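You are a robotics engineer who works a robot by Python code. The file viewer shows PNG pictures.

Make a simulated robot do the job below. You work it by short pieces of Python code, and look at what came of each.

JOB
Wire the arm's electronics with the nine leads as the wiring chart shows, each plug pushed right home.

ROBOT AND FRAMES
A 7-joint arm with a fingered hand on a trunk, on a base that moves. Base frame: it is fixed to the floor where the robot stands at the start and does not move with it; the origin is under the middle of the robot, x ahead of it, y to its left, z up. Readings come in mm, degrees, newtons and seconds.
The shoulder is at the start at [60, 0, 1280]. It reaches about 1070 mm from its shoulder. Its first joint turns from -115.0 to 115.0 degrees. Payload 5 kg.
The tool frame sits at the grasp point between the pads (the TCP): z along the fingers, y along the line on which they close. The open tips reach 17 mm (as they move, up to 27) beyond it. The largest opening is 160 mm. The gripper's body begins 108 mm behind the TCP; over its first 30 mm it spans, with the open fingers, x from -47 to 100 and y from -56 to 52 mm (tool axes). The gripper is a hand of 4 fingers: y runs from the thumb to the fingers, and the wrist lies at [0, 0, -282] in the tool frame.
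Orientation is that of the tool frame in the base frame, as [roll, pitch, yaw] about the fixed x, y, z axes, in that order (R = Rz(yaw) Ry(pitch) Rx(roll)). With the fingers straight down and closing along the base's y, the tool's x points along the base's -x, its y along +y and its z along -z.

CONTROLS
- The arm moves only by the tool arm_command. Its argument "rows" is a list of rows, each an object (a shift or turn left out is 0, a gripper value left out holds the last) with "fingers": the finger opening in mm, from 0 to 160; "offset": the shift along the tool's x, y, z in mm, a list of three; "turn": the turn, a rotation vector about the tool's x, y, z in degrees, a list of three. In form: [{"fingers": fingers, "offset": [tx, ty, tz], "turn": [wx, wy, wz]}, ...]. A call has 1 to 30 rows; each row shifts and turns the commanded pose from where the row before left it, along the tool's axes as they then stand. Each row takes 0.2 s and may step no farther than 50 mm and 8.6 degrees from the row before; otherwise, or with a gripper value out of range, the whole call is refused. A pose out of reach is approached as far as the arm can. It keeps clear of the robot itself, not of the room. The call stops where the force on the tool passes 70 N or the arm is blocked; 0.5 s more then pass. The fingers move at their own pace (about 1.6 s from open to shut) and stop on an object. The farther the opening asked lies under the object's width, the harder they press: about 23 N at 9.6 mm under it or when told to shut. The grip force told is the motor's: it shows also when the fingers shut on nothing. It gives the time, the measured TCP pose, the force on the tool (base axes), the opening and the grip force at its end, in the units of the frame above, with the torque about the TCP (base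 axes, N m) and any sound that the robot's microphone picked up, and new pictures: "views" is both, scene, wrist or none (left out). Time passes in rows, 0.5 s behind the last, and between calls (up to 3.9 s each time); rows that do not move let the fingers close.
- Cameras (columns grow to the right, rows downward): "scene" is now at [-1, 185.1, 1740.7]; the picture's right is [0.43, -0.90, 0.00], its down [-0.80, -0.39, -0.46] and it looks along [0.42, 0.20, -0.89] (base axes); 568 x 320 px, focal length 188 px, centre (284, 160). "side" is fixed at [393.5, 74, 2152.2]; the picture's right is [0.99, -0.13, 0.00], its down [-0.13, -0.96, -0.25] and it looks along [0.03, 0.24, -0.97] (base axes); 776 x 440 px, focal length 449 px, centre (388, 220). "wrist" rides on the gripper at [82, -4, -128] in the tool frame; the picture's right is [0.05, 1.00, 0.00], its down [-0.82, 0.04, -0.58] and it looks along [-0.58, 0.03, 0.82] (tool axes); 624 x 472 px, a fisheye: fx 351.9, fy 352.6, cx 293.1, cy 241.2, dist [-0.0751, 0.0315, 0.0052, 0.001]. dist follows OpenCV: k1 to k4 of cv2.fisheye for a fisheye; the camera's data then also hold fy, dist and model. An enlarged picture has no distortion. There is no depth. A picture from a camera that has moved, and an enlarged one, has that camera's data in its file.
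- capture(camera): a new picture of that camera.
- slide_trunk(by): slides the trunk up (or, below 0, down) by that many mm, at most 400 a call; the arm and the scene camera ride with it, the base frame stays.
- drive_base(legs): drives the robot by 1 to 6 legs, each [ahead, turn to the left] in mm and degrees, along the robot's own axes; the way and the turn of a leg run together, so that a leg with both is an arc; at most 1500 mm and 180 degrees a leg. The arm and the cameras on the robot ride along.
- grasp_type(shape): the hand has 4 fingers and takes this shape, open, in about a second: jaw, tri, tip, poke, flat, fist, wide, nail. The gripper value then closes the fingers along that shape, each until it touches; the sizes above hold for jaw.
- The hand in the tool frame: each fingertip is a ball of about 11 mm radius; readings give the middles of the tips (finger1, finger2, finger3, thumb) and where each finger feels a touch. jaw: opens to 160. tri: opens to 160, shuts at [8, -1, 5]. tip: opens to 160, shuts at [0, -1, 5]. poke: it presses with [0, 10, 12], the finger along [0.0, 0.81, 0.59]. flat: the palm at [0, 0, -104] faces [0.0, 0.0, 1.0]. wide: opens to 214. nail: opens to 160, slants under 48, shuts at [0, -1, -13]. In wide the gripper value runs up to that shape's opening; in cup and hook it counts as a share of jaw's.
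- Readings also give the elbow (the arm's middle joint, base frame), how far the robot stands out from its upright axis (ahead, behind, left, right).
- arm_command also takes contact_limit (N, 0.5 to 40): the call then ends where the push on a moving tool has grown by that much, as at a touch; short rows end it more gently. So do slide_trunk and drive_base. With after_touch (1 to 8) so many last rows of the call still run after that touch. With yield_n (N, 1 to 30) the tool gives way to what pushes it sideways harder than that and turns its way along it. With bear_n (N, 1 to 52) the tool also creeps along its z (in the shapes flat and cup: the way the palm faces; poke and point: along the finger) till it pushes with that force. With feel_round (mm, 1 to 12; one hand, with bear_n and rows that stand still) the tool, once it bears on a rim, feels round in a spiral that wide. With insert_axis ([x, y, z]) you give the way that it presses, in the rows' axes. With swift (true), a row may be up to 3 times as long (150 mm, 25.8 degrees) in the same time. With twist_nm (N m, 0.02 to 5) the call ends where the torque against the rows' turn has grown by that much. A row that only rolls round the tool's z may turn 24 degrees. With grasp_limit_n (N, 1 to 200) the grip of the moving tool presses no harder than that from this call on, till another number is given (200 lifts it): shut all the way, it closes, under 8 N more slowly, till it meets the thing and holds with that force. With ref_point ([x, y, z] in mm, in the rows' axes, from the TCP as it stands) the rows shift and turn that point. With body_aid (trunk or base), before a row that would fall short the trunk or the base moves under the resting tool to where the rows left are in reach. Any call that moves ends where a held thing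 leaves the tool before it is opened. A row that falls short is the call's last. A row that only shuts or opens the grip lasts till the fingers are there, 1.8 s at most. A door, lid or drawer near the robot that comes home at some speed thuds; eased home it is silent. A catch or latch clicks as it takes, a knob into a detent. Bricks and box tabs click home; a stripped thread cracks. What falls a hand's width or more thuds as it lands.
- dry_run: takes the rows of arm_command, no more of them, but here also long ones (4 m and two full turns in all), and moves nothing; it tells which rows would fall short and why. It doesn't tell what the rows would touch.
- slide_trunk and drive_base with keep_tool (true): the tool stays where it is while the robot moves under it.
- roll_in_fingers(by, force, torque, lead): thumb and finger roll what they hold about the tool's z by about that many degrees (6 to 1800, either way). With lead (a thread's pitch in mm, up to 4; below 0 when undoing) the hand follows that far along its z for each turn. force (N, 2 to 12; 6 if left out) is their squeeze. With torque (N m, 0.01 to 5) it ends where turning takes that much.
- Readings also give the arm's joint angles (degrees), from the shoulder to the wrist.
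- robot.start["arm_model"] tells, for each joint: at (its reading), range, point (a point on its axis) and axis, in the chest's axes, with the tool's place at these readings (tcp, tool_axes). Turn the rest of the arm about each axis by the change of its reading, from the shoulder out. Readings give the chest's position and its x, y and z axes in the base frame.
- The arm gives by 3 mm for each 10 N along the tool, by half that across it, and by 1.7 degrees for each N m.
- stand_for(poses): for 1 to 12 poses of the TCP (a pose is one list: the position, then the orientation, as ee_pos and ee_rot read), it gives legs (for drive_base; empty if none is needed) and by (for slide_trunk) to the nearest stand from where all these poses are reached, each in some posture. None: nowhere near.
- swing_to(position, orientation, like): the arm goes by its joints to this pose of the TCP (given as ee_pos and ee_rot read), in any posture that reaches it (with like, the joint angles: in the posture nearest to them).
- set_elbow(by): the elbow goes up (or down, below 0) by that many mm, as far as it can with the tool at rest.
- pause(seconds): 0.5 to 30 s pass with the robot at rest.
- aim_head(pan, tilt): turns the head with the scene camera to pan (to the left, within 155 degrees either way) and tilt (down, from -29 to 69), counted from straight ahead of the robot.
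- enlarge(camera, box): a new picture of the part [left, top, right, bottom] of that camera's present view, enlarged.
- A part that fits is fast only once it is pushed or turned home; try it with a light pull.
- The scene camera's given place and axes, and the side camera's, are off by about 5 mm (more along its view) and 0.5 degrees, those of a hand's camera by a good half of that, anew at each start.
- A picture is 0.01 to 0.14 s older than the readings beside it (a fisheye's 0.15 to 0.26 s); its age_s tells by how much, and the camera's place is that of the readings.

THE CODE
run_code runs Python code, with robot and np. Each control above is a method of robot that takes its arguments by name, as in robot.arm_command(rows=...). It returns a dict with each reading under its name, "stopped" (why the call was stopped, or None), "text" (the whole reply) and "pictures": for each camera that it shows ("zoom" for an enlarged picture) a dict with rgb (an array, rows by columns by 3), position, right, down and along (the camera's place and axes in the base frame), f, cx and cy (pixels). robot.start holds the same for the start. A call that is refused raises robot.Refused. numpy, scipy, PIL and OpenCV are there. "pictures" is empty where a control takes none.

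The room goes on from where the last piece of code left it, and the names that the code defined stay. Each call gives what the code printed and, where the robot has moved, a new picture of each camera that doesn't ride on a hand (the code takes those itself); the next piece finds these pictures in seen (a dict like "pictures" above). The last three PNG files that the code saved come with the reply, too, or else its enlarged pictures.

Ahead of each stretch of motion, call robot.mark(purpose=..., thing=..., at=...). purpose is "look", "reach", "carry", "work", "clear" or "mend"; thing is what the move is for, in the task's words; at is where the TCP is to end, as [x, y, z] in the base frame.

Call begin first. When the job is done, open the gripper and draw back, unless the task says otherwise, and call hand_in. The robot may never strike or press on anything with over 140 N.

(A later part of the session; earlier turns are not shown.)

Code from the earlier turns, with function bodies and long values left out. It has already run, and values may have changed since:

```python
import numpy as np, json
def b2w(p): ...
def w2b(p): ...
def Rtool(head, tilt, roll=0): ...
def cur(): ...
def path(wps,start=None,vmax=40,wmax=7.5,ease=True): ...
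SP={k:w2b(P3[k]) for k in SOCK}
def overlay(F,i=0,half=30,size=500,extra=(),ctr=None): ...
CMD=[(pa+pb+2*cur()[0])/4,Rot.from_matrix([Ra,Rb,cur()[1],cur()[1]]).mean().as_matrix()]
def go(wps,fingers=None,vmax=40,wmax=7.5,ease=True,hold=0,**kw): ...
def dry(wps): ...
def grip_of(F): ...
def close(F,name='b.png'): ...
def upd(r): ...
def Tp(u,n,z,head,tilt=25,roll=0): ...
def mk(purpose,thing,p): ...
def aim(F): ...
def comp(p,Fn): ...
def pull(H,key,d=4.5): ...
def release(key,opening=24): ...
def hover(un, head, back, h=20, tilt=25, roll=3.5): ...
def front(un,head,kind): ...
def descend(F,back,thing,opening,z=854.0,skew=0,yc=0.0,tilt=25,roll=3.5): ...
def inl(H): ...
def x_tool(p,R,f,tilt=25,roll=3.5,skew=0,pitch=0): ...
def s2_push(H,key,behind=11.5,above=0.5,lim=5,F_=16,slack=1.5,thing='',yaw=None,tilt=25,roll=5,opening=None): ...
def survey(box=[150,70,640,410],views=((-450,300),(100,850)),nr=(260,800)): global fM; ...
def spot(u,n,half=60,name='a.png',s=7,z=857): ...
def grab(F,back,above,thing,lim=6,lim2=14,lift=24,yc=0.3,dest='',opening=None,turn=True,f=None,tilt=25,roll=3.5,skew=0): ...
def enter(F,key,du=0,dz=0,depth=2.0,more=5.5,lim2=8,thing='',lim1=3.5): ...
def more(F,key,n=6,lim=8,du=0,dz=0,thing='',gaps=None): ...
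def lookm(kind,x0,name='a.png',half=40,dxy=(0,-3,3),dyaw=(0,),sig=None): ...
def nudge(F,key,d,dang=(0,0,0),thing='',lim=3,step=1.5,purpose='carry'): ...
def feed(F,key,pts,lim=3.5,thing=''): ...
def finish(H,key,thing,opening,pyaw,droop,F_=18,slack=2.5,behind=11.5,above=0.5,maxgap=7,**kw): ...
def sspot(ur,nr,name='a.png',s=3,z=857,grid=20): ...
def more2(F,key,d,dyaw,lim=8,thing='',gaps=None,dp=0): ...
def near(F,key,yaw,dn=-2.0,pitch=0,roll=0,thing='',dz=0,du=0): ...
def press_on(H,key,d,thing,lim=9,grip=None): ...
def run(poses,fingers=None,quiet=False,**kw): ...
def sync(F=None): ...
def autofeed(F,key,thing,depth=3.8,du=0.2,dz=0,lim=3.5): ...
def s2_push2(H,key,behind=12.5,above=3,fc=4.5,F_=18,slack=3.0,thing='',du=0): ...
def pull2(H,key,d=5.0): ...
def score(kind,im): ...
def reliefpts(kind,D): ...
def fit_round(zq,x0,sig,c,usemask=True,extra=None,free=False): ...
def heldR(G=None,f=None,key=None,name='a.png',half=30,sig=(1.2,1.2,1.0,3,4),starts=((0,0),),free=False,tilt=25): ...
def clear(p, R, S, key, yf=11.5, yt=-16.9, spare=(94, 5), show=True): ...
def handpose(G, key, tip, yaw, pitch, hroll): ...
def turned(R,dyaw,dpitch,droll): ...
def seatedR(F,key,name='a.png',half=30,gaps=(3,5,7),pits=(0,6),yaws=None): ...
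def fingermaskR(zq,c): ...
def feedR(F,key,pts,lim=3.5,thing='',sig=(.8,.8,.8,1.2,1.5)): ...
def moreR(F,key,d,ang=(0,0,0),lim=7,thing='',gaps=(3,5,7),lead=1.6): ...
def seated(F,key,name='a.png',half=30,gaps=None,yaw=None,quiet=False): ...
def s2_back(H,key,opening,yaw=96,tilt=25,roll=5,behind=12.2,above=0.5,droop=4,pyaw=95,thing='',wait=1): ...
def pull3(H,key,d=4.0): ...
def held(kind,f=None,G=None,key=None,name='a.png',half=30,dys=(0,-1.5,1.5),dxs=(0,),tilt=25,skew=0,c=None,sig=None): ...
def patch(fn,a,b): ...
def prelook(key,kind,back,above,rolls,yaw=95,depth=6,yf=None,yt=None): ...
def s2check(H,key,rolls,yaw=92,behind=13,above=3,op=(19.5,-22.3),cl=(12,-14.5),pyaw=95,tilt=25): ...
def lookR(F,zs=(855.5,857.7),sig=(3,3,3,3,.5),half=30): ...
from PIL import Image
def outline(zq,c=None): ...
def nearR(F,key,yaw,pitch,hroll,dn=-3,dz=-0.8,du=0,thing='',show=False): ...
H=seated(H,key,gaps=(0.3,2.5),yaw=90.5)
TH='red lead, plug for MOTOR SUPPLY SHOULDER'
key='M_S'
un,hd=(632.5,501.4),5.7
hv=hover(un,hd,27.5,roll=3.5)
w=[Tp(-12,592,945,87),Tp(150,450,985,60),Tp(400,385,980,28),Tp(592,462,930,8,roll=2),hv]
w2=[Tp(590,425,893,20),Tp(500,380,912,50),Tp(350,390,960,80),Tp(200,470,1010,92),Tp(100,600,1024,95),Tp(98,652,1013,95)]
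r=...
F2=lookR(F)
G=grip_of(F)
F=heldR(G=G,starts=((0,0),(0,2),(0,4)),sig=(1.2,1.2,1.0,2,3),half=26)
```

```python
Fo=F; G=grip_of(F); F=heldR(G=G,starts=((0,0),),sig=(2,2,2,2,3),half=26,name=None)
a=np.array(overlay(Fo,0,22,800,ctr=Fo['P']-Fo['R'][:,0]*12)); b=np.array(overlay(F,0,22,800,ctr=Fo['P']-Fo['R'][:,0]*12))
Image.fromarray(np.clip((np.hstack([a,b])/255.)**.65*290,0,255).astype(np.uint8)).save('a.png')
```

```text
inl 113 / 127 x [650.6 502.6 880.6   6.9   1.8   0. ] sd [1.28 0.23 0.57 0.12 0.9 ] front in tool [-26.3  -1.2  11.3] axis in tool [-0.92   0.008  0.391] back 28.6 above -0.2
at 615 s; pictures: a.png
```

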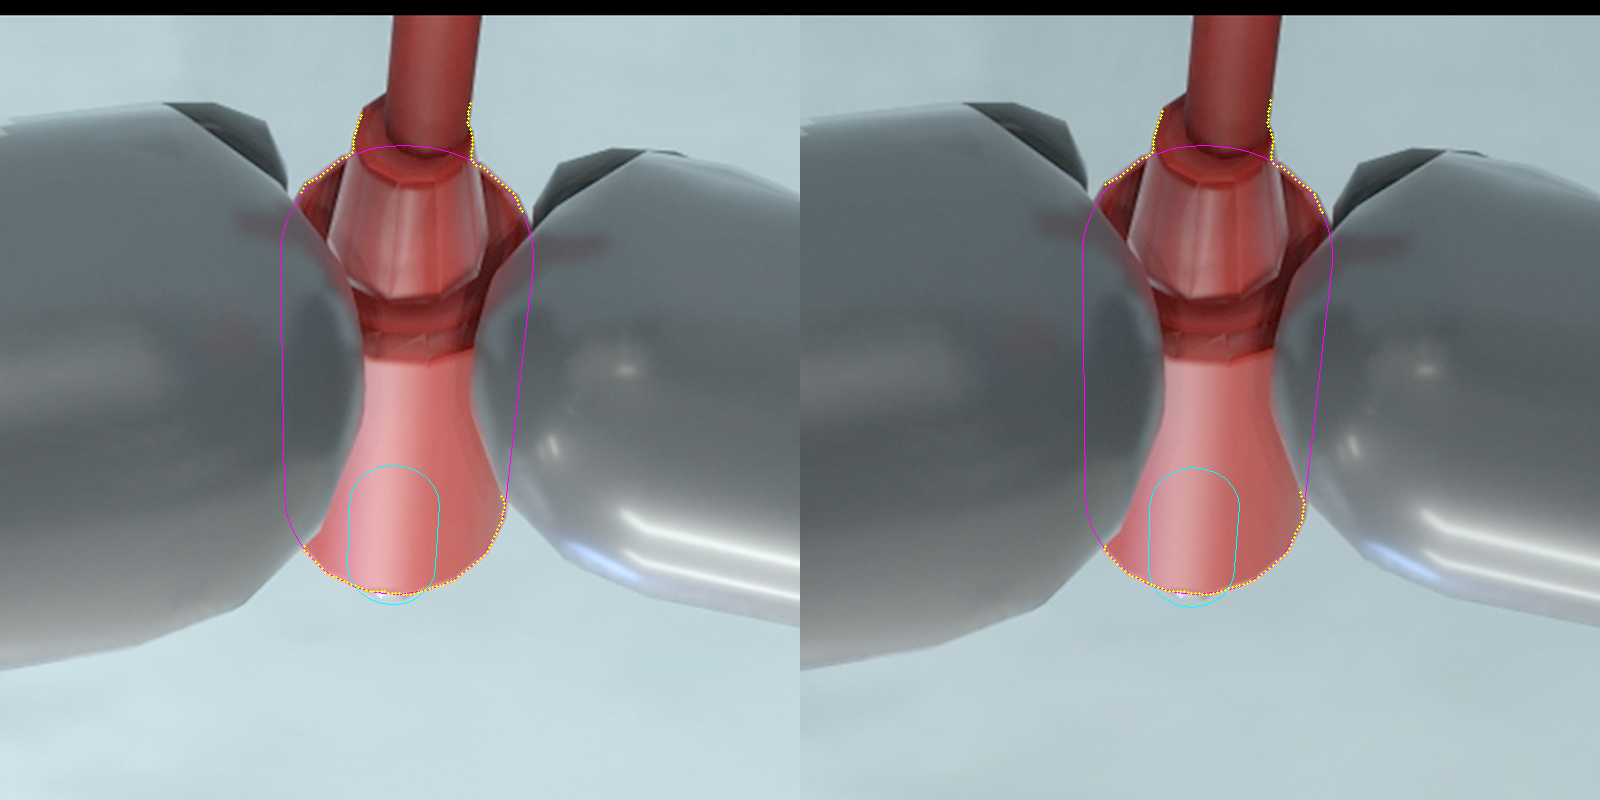

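```python
p,R=Fo['tcp']; yaw=Fo['x'][3]-.5
d=np.array([0,0,856.6-w2b((p+cur()[0])/2)[2]]); print(d)
p0=CMD[0]; mk('mend',TH+', deeper hold',p0+b2w(d))
ps=path([(p0+b2w(d*.45),Rtool(yaw,25,10)),(p0+b2w(d),Rtool(yaw,25,12))],tuple(CMD),5,4,False)
r=run(ps+[ps[-1]],fingers=0,contact_limit=3)
q=tuple(CMD); q2=(q[0]+b2w([-.8,0,-.5]),Rtool(yaw,25,3.5))
r=run([q]+path([q2],q,4,4.5,False)+[q2],fingers=14,grasp_limit_n=200)
F2=lookR(F2,zs=(857.6,))
```

```text
[  0.           0.         -22.80375001]
t 616.8 unz [621.5 500.  855.5] F(unz) [-0.8 -0.5  1.9] w 2.2 ff 15.2 q [-33, 70, -34, 84, -92, -22, 73] 
    fingertips: [[29.5, 95.9, 3.8], [0.5, 11.1, -11.0], [-29.8, 93.2, 5.2], [0.5, -17.6, -13.0]]
    touch: [[34.4, 93.9, 11.8], [-1.9, 4.1, -2.0], -, [-1.3, -8.4, -0.4]]
    joints allow a turn about the tool's z of: [100.0, -290.0]
    err [ 0.6 -1.8 -1.7] [-0.09  0.02  0.15] rows 6 M [0.05 0.04 0.02]
t 618.7 unz [623.9 500.4 863.9] F(unz) [-0.8 -6.1 14.6] w 14.2 ff 0.1 q [-39, 74, -43, 80, -103, -29, 92] 
    fingertips: [[29.9, 96.7, 2.4], [-0.7, 17.5, -10.9], [-29.8, 93.2, 5.2], [0.5, -22.3, -13.0]]
    touch: [[35.7, 102.2, 9.9], -, -, -]
    joints allow a turn about the tool's z of: [70.0, -300.0]
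    err [ 3.8 -1.4  7.2] [2.44 0.74 0.33] rows 4 M [1.34 0.55 0.27]
857.6 266 276 [642.77 500.88 857.93  -1.71   0.95   0.  ] [0.28 0.05 0.15 0.12 0.27]
tcp [623.1 500.3 863.9] back 19.5 y at grip 1.3 axis above tcp -5.9
at 619 s; pictures: scene, side, a.png
```

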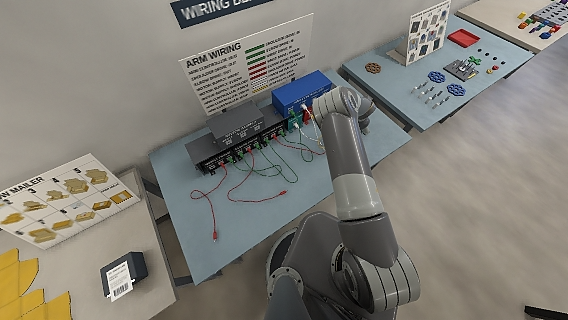

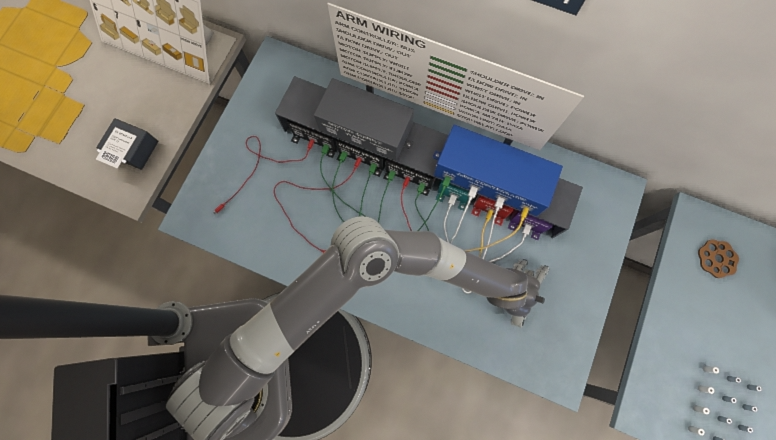

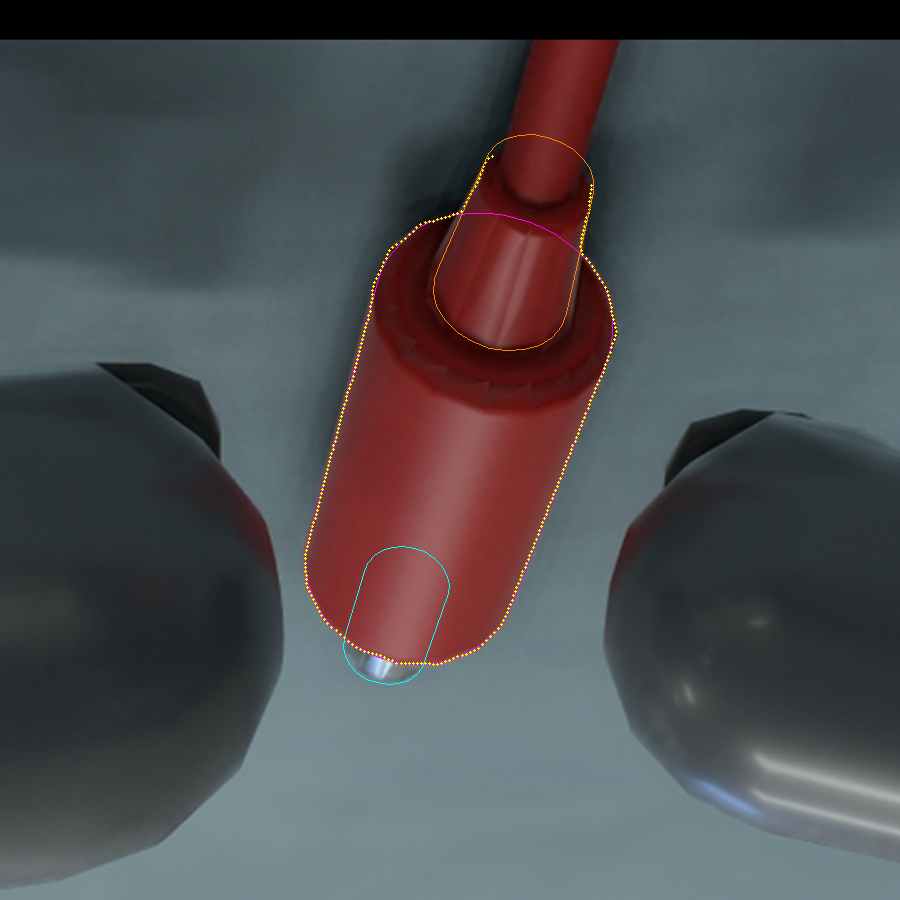

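```python
p0,R0=CMD; q=(p0+b2w([-4,1,18]),Rtool(0,25,4)); mk('mend',TH+', deeper hold',q[0])
ps=path([q],tuple(CMD),7,4,False); r=run(ps+[q,q],fingers=20,grasp_limit_n=200)
F2=lookR(F2,zs=(857.6,))
```

```text
t 620.6 unz [616.1 501.2 872.3] F(unz) [-0.1 -0.6  0.1] w 20.1 ff 0.0 q [-45, 77, -50, 79, -107, -34, 110] 
    mean force: [-0.08, -0.08, -0.17]
    fingertips: [[29.8, 124.8, -15.5], [0.0, 21.3, -11.8], [-30.2, 124.2, -14.8], [0.2, -23.6, -13.1]]
    joints allow a turn about the tool's z of: [60.0, -310.0]
    err [ 0.  -1.6 -2.4] [-0.11 -0.26  0.04] rows 5 M [-0.01  0.02 -0.03]
857.6 257 266 [641.66 499.16 856.97  -1.56   0.81   0.  ] [0.31 0.03 0.18 0.09 0.29]
tcp [616.  501.7 873.2] back 25.4 y at grip -3.0 axis above tcp -16.2
at 621 s; pictures: scene, side, a.png
```

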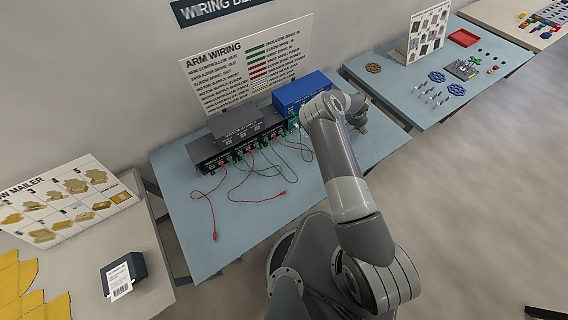

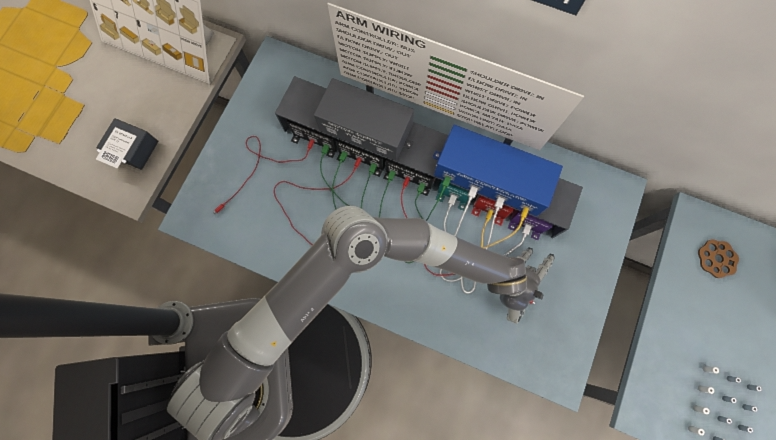

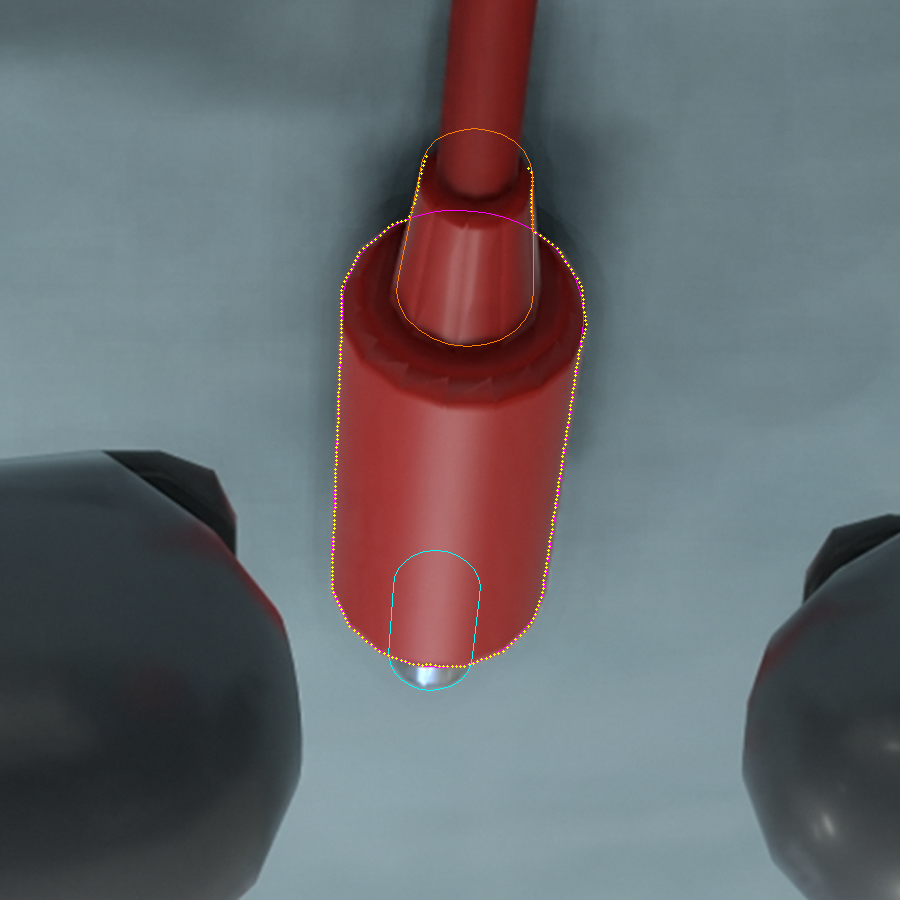

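```python
sync(F2)
F=descend(F2,27.8,TH,18,z=855.5,roll=4,yc=0.3)
F2=lookR(F,zs=(857.3,))
```

```text
t 622.0 unz [613.4 497.5 855.5] F(unz) [-0.5  0.6  0. ] w 17.1 ff 0.0 q [-45, 79, -49, 78, -107, -33, 112] 
    fingertips: [[29.8, 124.8, -15.5], [-0.2, 18.7, -12.1], [-30.2, 124.2, -14.8], [0.2, -22.4, -13.5]]
    joints allow a turn about the tool's z of: [60.0, -310.0]
    err [-0.5 -1.8  0. ] [-0.02 -0.16  0.34] rows 5 M [-0.02 -0.01 -0.03]
R fit [644.86 499.25 856.86  -1.79   1.12   0.  ] sd [0.44 0.05 0.2  0.16 0.4  0.01] n 134 med 0.39
tcp cam [614.6 497.6 855.8] front in tool [-27.7   2.5  12. ] axis in tool [-0.914 -0.007  0.406]
back 30.2 y at grip 2.6 axis above tcp 1.0
857.3 236 244 [643.56 499.17 857.54  -1.74   0.69   0.  ] [0.35 0.03 0.16 0.1  0.26]
tcp [614.6 497.6 855.8] back 28.9 y at grip 2.6 axis above tcp 1.7
at 622 s; pictures: scene, side, a.png
```

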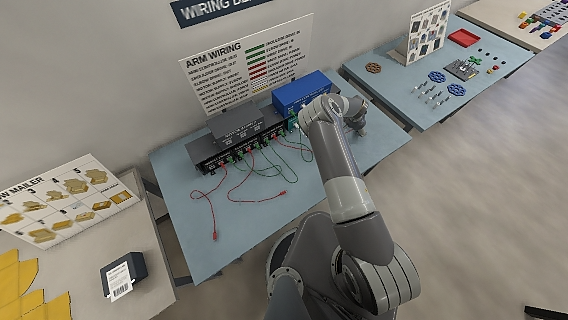

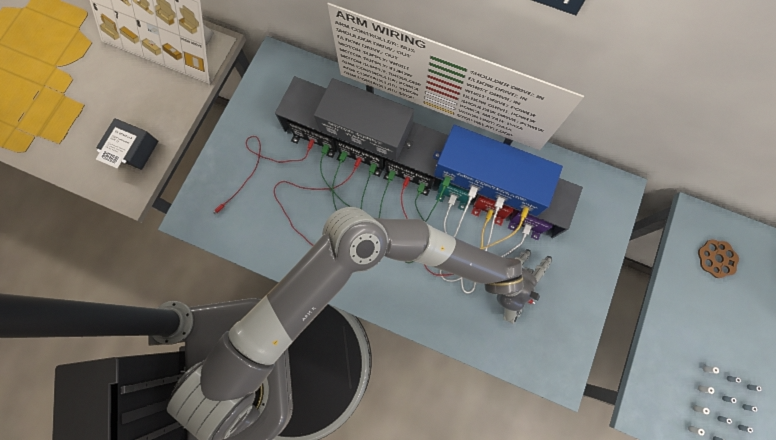

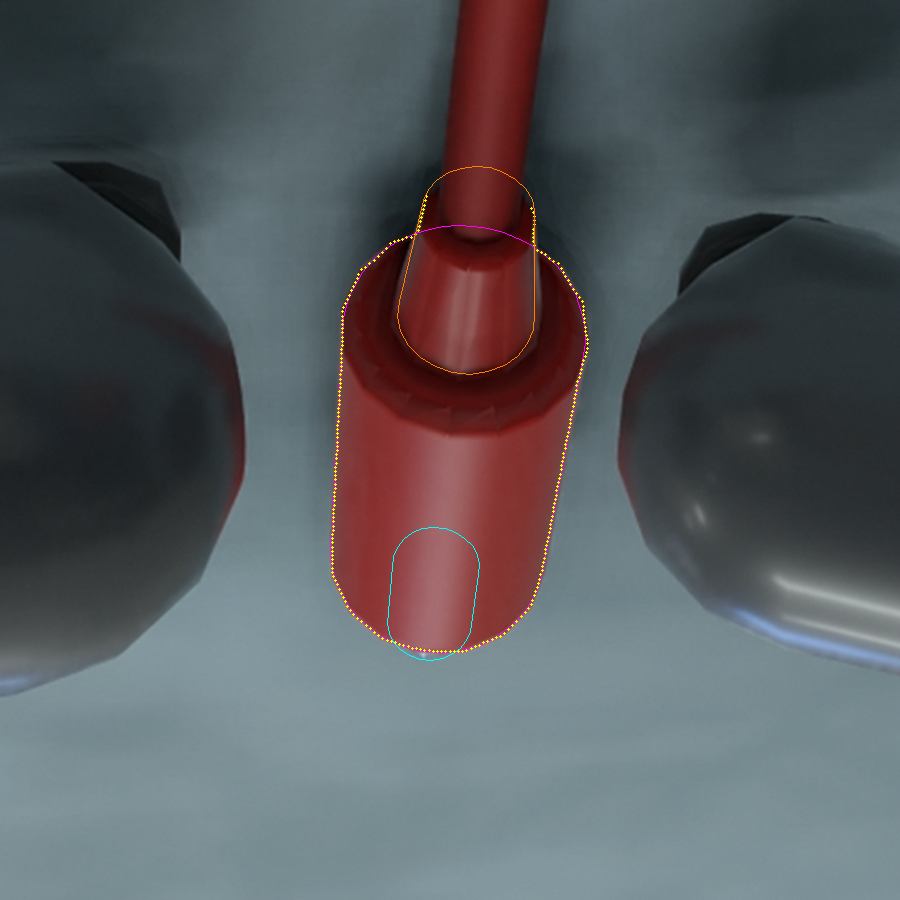

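```python
F=grab(F2,27.4,4.5,TH,lim=8,lim2=15,yc=-0.7,roll=3.8,skew=0.3)
G=grip_of(F); F=heldR(G=G,starts=((0,0),(0,2),(0,4)),sig=(.8,.8,.8,2,3),half=26)
```

```text
shift [ 1.6  3.2 -2.8]
down [615.5 502.2 852.5] [ 0.3  0.5 -0.5] None None
shut 5.1 8.5 [[29.6, 117.0, -8.9], [-0.7, 12.5, -12.0], [-29.4, 100.3, 1.9], [0.0, -15.8, -14.0]] [[34.5, 115.4, -0.7], [-4.4, 4.9, -2.9], None, [-3.1, -8.0, -2.9]]
t 626.8 unz [615.6 502.6 876.7] F(unz) [ 0.8 -0.6 -0.6] w 2.9 ff 10.4 q [-45, 78, -51, 78, -108, -36, 114] 
    fingertips: [[30.3, 95.3, 3.5], [0.2, 12.5, -11.0], [-30.6, 95.2, 4.2], [-0.2, -16.3, -13.6]]
    touch: [-, [-3.9, 4.2, -2.2], -, [-3.9, -8.4, -2.3]]
    joints allow a turn about the tool's z of: [60.0, -310.0]
    err [ 0.1 -0.  -0. ] [-0.26  0.16  0.  ] rows 3 M [0.01 0.02 0.01]
inl 101 / 110 x [644.4 500.5 879.6  -2.3   0.6   0. ] sd [0.89 0.06 0.38 0.14 0.62] front in tool [-26.5  -0.9   8.9] axis in tool [-0.911 -0.018  0.411] back 27.8 above 2.8 
inl 126 / 130 x [644.6 500.5 879.5  -2.3   0.8   0. ] sd [0.67 0.05 0.29 0.13 0.48] front in tool [-26.6  -0.9   9. ] axis in tool [-0.913 -0.018  0.408] back 28.0 above 2.6
at 627 s; pictures: scene, side, a.png
```

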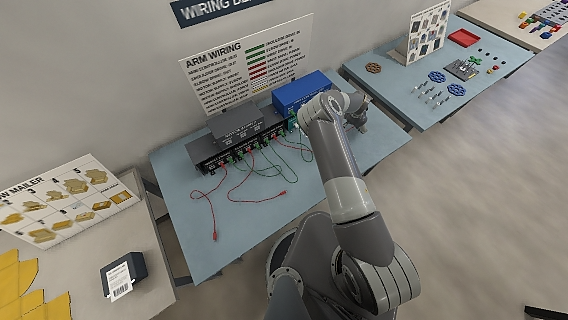

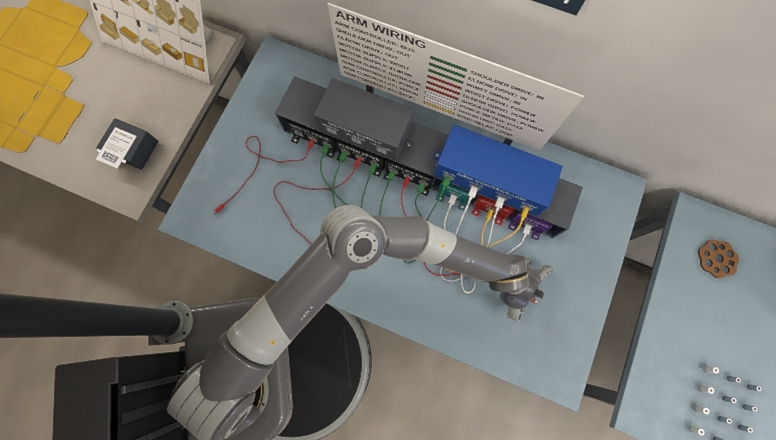

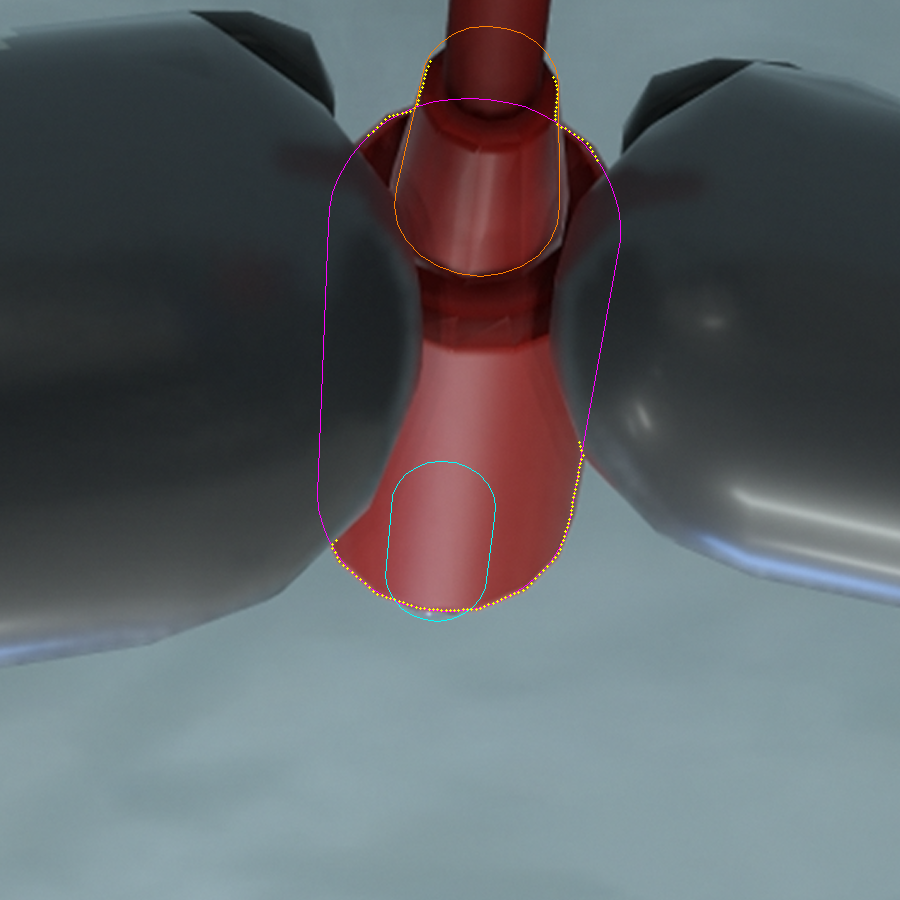

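```python
G=grip_of(F)
t,Rt,_=handpose(G,key,[1.5,-11,5.5],94.5,-0.3,2)
clear(t,Rt,SP[key],key)
w=[Tp(588,430,890,12,roll=4),Tp(505,378,905,42,roll=3),Tp(360,385,955,76,roll=2),Tp(205,470,1005,92,roll=2),Tp(106,605,1020,95,roll=2),(t,Rt)]
r=dry(w)
if 'every row' in r['text']:
    mk('carry',TH,t); r=go(w,vmax=30,wmax=7,hold=3,fingers=0)
    F=held('R',G=G,key=key,dys=(0,1)); close(F); clear(*F['tcp'],F['S'],key)
```

```text
{'thumb': 112.5, 'finger': 124.0, 'spare': 111.2, 'th_cable': 115.5, 'fi_cable': 126.7, 'face': 17.1, 'table': 139.8}
every row is in reach

t 633.4 unz [ 101.2  649.7 1013.8] F(unz) [0.1 0.5 0.2] w 2.8 ff 15.3 q [-76, 39, -30, 110, -104, -30, 27] 
    mean force: [0.12, 0.03, -0.03]
    fingertips: [[30.7, 94.1, 3.3], [0.2, 12.5, -11.0], [-30.6, 95.2, 4.2], [-0.2, -16.3, -13.6]]
    touch: [-, [-4.0, 5.0, -1.7], -, [-3.7, -7.7, -1.0]]
    joints allow a turn about the tool's z of: [140.0, -240.0]
    err [ 1.9 -0.4 -0.6] [0.02 0.01 0.08] rows 30 M [ 0.02  0.03 -0.01]
inl 94 / 98 x [  98.9  678.5 1017.6   94.9    0.9    0. ] sd [0.1  0.57 0.27 0.11 0.47] front in tool [-26.7  -0.8   8.5] axis in tool [-0.922 -0.014  0.387] back 27.9 above 2.5 
socket M_S [  95.6   696.85 1011.69    6.4     6.4 ] d [ 0.21 -1.21  0.41] n 42 med 0.32
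tip-socket [ 2.53 -9.37  6.07] axis at mouth [1.73 6.22] body gap 18.33 ang [94.9  0.9  0. ]
finger3 gap to face 15.1
sight error u,z [1.16 0.96] tip n -9.4
{'thumb': 110.8, 'finger': 123.7, 'spare': 110.2, 'th_cable': 114.3, 'fi_cable': 126.7, 'face': 15.7, 'table': 139.6}
at 633 s; pictures: scene, side, a.png, b.png
```

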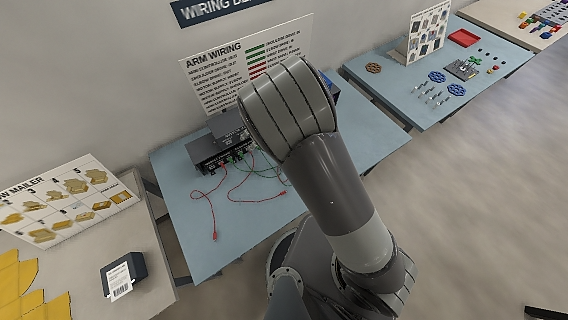

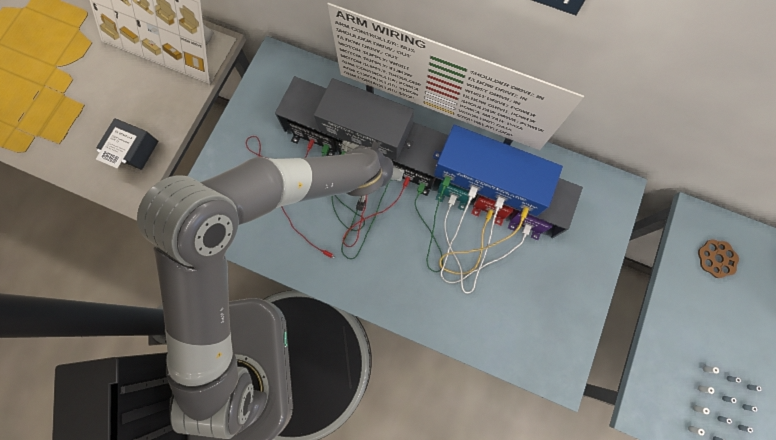

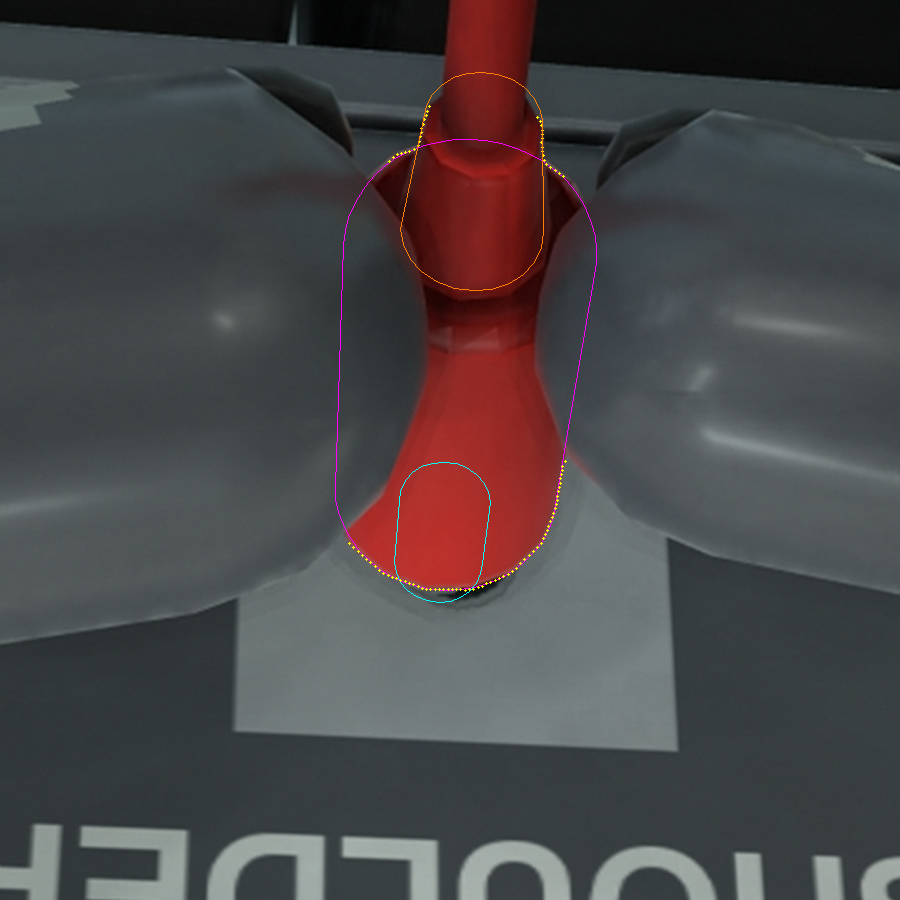

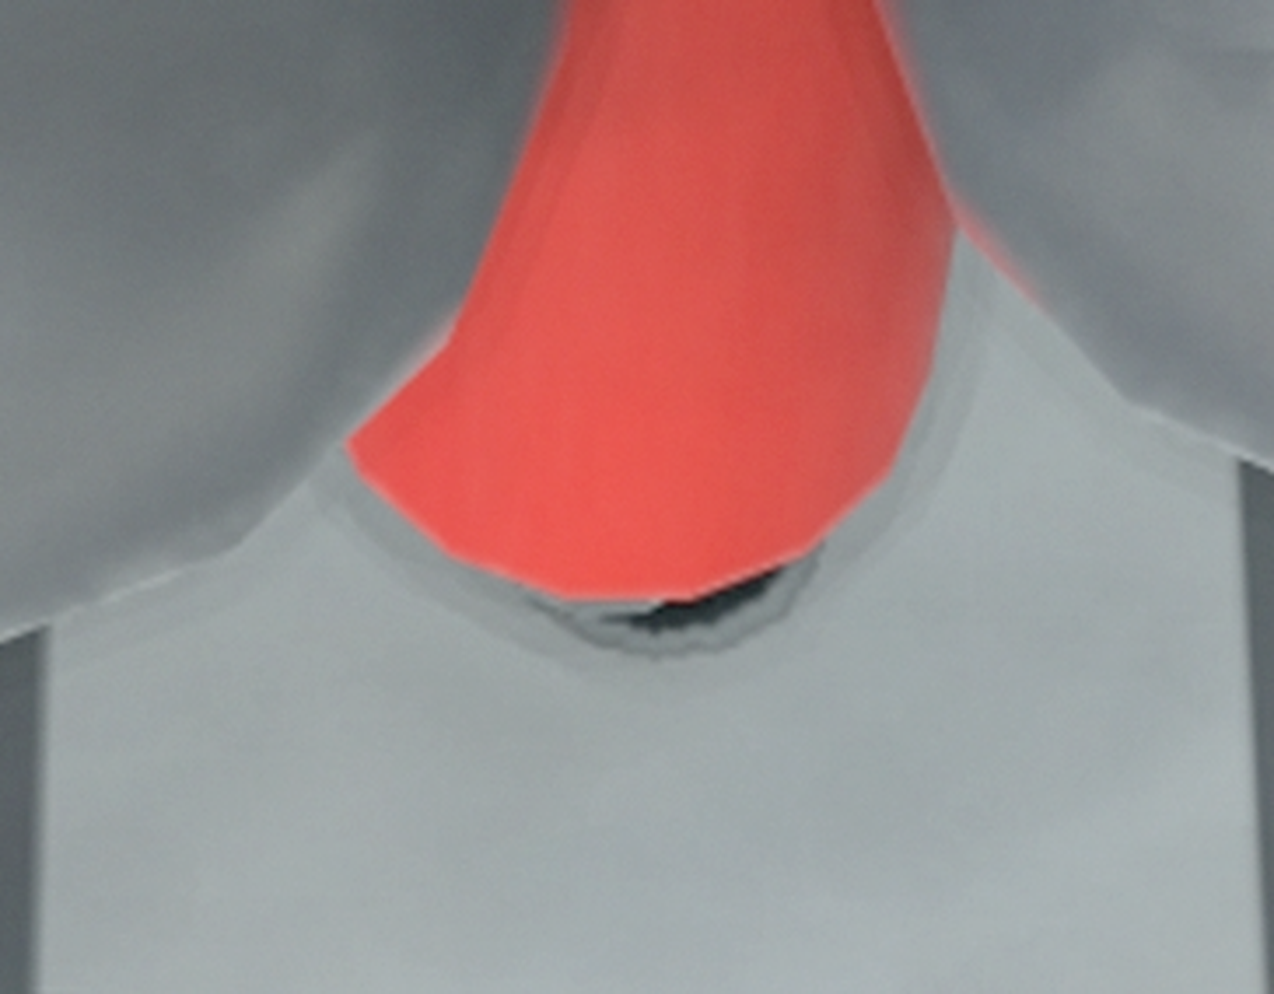

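```python
F=nearR(F,key,94.5,0.3,2,dn=-3.2,dz=-1.5,du=0.3,thing=TH)
```

```text
t 634.5 unz [  97.5  655.2 1008.2] F(unz) [-0.9 -0.2 -0.4] w 2.8 ff 15.1 q [-76, 40, -30, 109, -104, -30, 29] 
    mean force: [0.28, -0.11, -0.06]
    fingertips: [[30.7, 94.1, 3.3], [0.2, 12.5, -11.0], [-30.6, 95.2, 4.2], [-0.2, -16.3, -13.6]]
    touch: [-, [-4.1, 5.7, -1.8], -, [-3.1, -8.1, -0.7]]
    joints allow a turn about the tool's z of: [140.0, -240.0]
    err [ 0.1 -1.  -0.9] [ 0.12  0.25 -0.02] rows 5 M [0.01 0.03 0.02]
inl 92 / 96 x [  96.6  684.9 1011.4   94.3    0.5    0. ] sd [0.08 0.42 0.2  0.12 0.38] front in tool [-26.7  -0.8   8.4] axis in tool [-0.922 -0.015  0.387] back 27.9 above 2.6 
socket M_S [  95.62  697.33 1012.03    6.4     6.4 ] d [ 0.24 -0.72  0.75] n 62 med 0.32
tip-socket [ 0.26 -3.43 -0.51] axis at mouth [ 0.   -0.48] body gap 12.41 ang [94.3  0.5  0. ]
finger3 gap to face 8.1
sight error u,z [-0.2 -2.5] tip n -3.4
{'thumb': 110.0, 'finger': 116.4, 'spare': 102.6, 'th_cable': 114.6, 'fi_cable': 120.2, 'face': 8.7, 'table': 133.8}
at 635 s; pictures: scene, side, a.png, b.png
```

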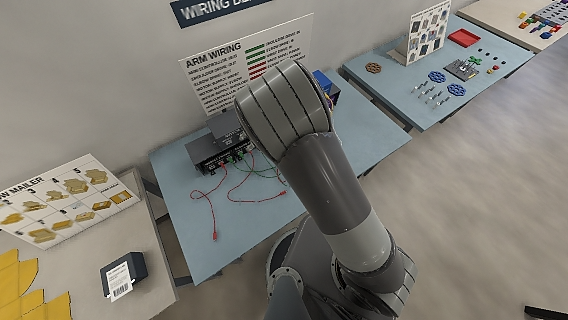

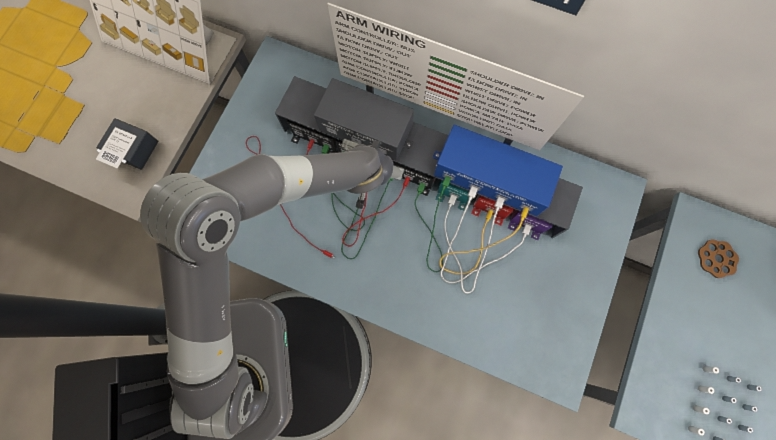

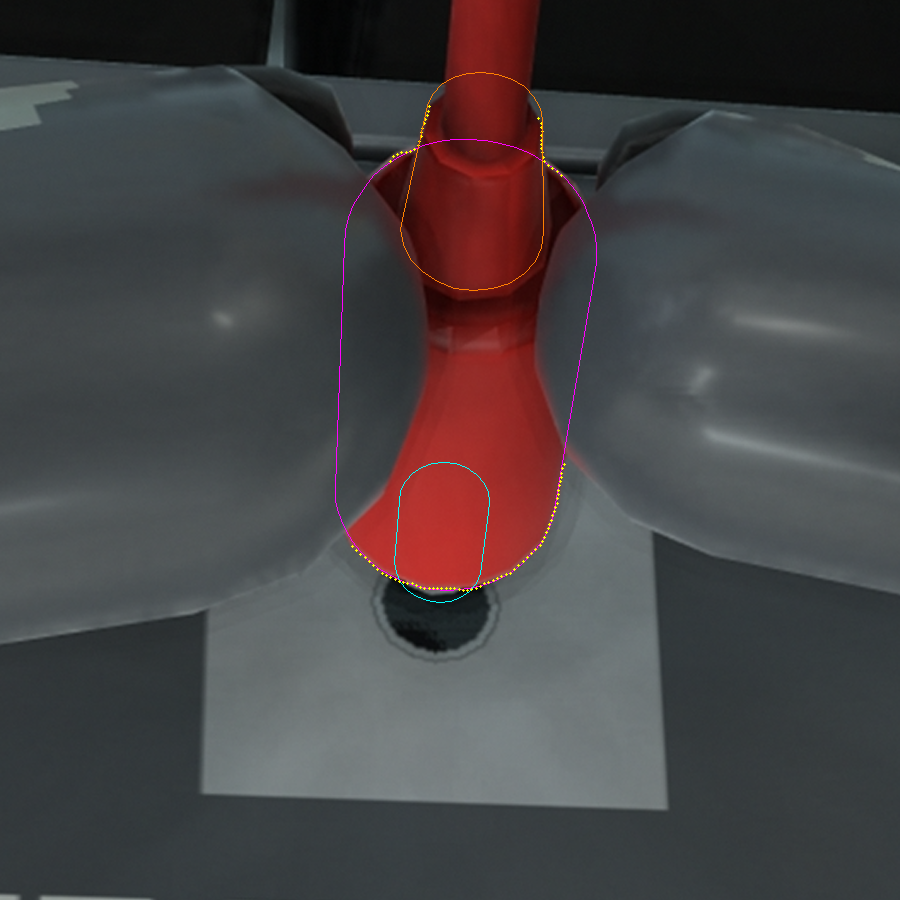

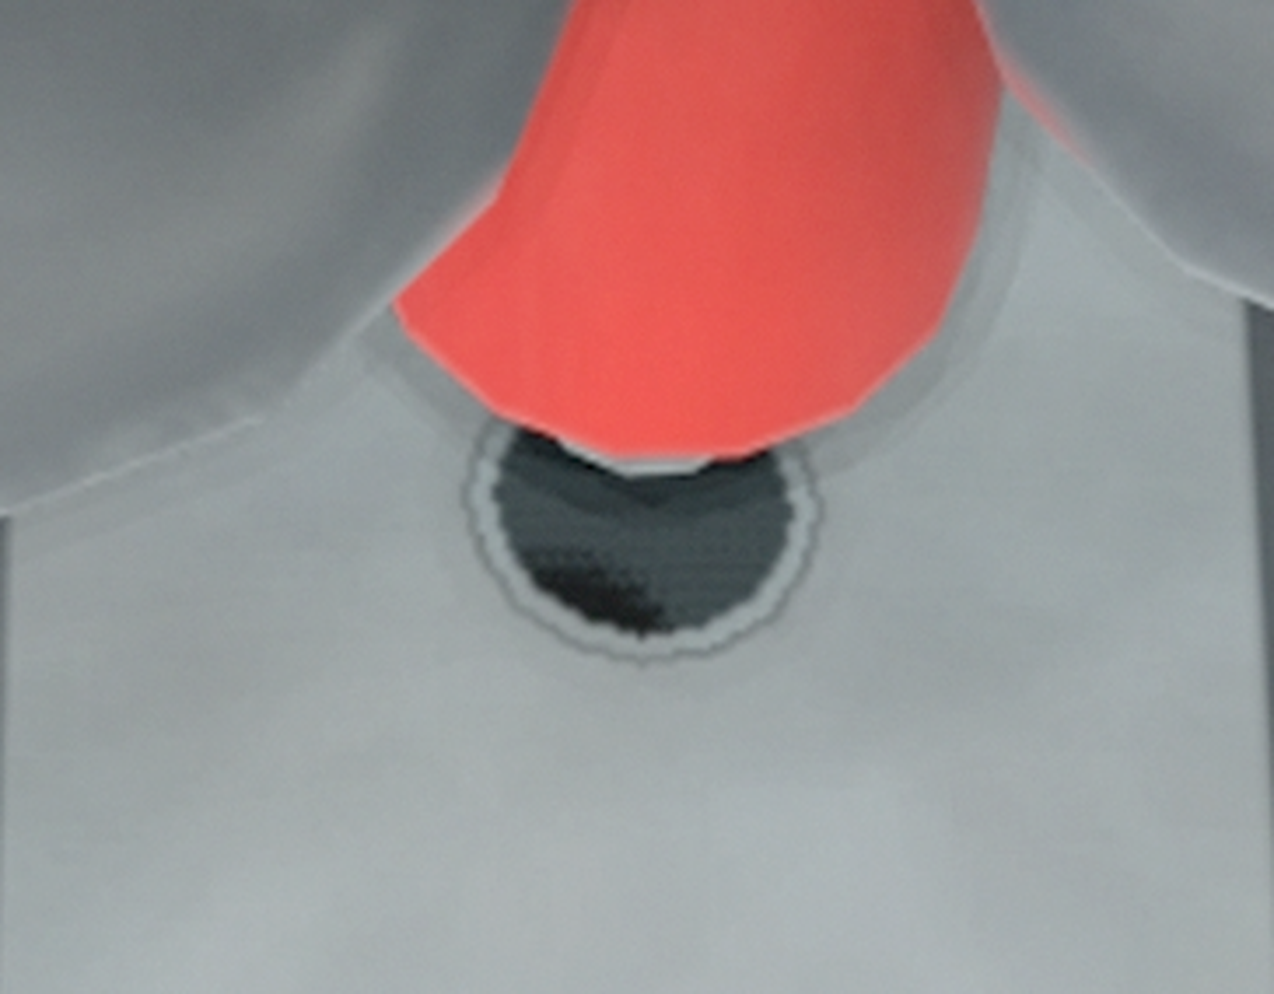

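```python
F=feedR(F,key,[(0,1.2,0.4),(0,2.5,0.5),(-0.1,3.8,0.5),(-0.2,5.1,0.5),(-0.3,6.4,0.5)],lim=4,thing=TH,sig=(.6,.6,.6,1.2,1.5))
```

```text
t 635.9 unz [  97.6  660.9 1009.6] F(unz) [-0.9 -0.4  0.6] w 2.8 ff 14.7 q [-76, 41, -30, 108, -104, -31, 30] 
    fingertips: [[30.7, 94.1, 3.3], [0.2, 12.5, -11.0], [-30.6, 95.2, 4.2], [-0.2, -16.3, -13.6]]
    touch: [-, [-4.2, 5.3, -2.1], -, [-2.6, -7.5, -1.0]]
    joints allow a turn about the tool's z of: [140.0, -240.0]
    err [ 0.5 -1.7 -0. ] [ 0.12  0.25 -0.02] rows 6 M [-0.01  0.    0.01]
inl 92 / 97 x [  96.4  690.1 1012.2   94.3    0.5    0. ] sd [0.09 0.51 0.24 0.12 0.44] front in tool [-26.6  -0.8   8.3] axis in tool [-0.922 -0.015  0.387] back 27.8 above 2.6 
socket M_S [  95.54  696.92 1011.96    6.4     6.4 ] d [ 0.16 -1.13  0.68] n 41 med 0.37
tip-socket [0.17 2.11 0.36] axis at mouth [0.33 0.35] body gap 6.86 ang [94.3  0.5  0. ]
finger3 gap to face 2.5
sight error u,z [0.42 1.21] tip n 2.1
{'thumb': 109.2, 'finger': 116.5, 'spare': 101.2, 'th_cable': 114.9, 'fi_cable': 121.0, 'face': 3.1, 'table': 134.7}
at 636 s; pictures: scene, side, a.png, b.png
```

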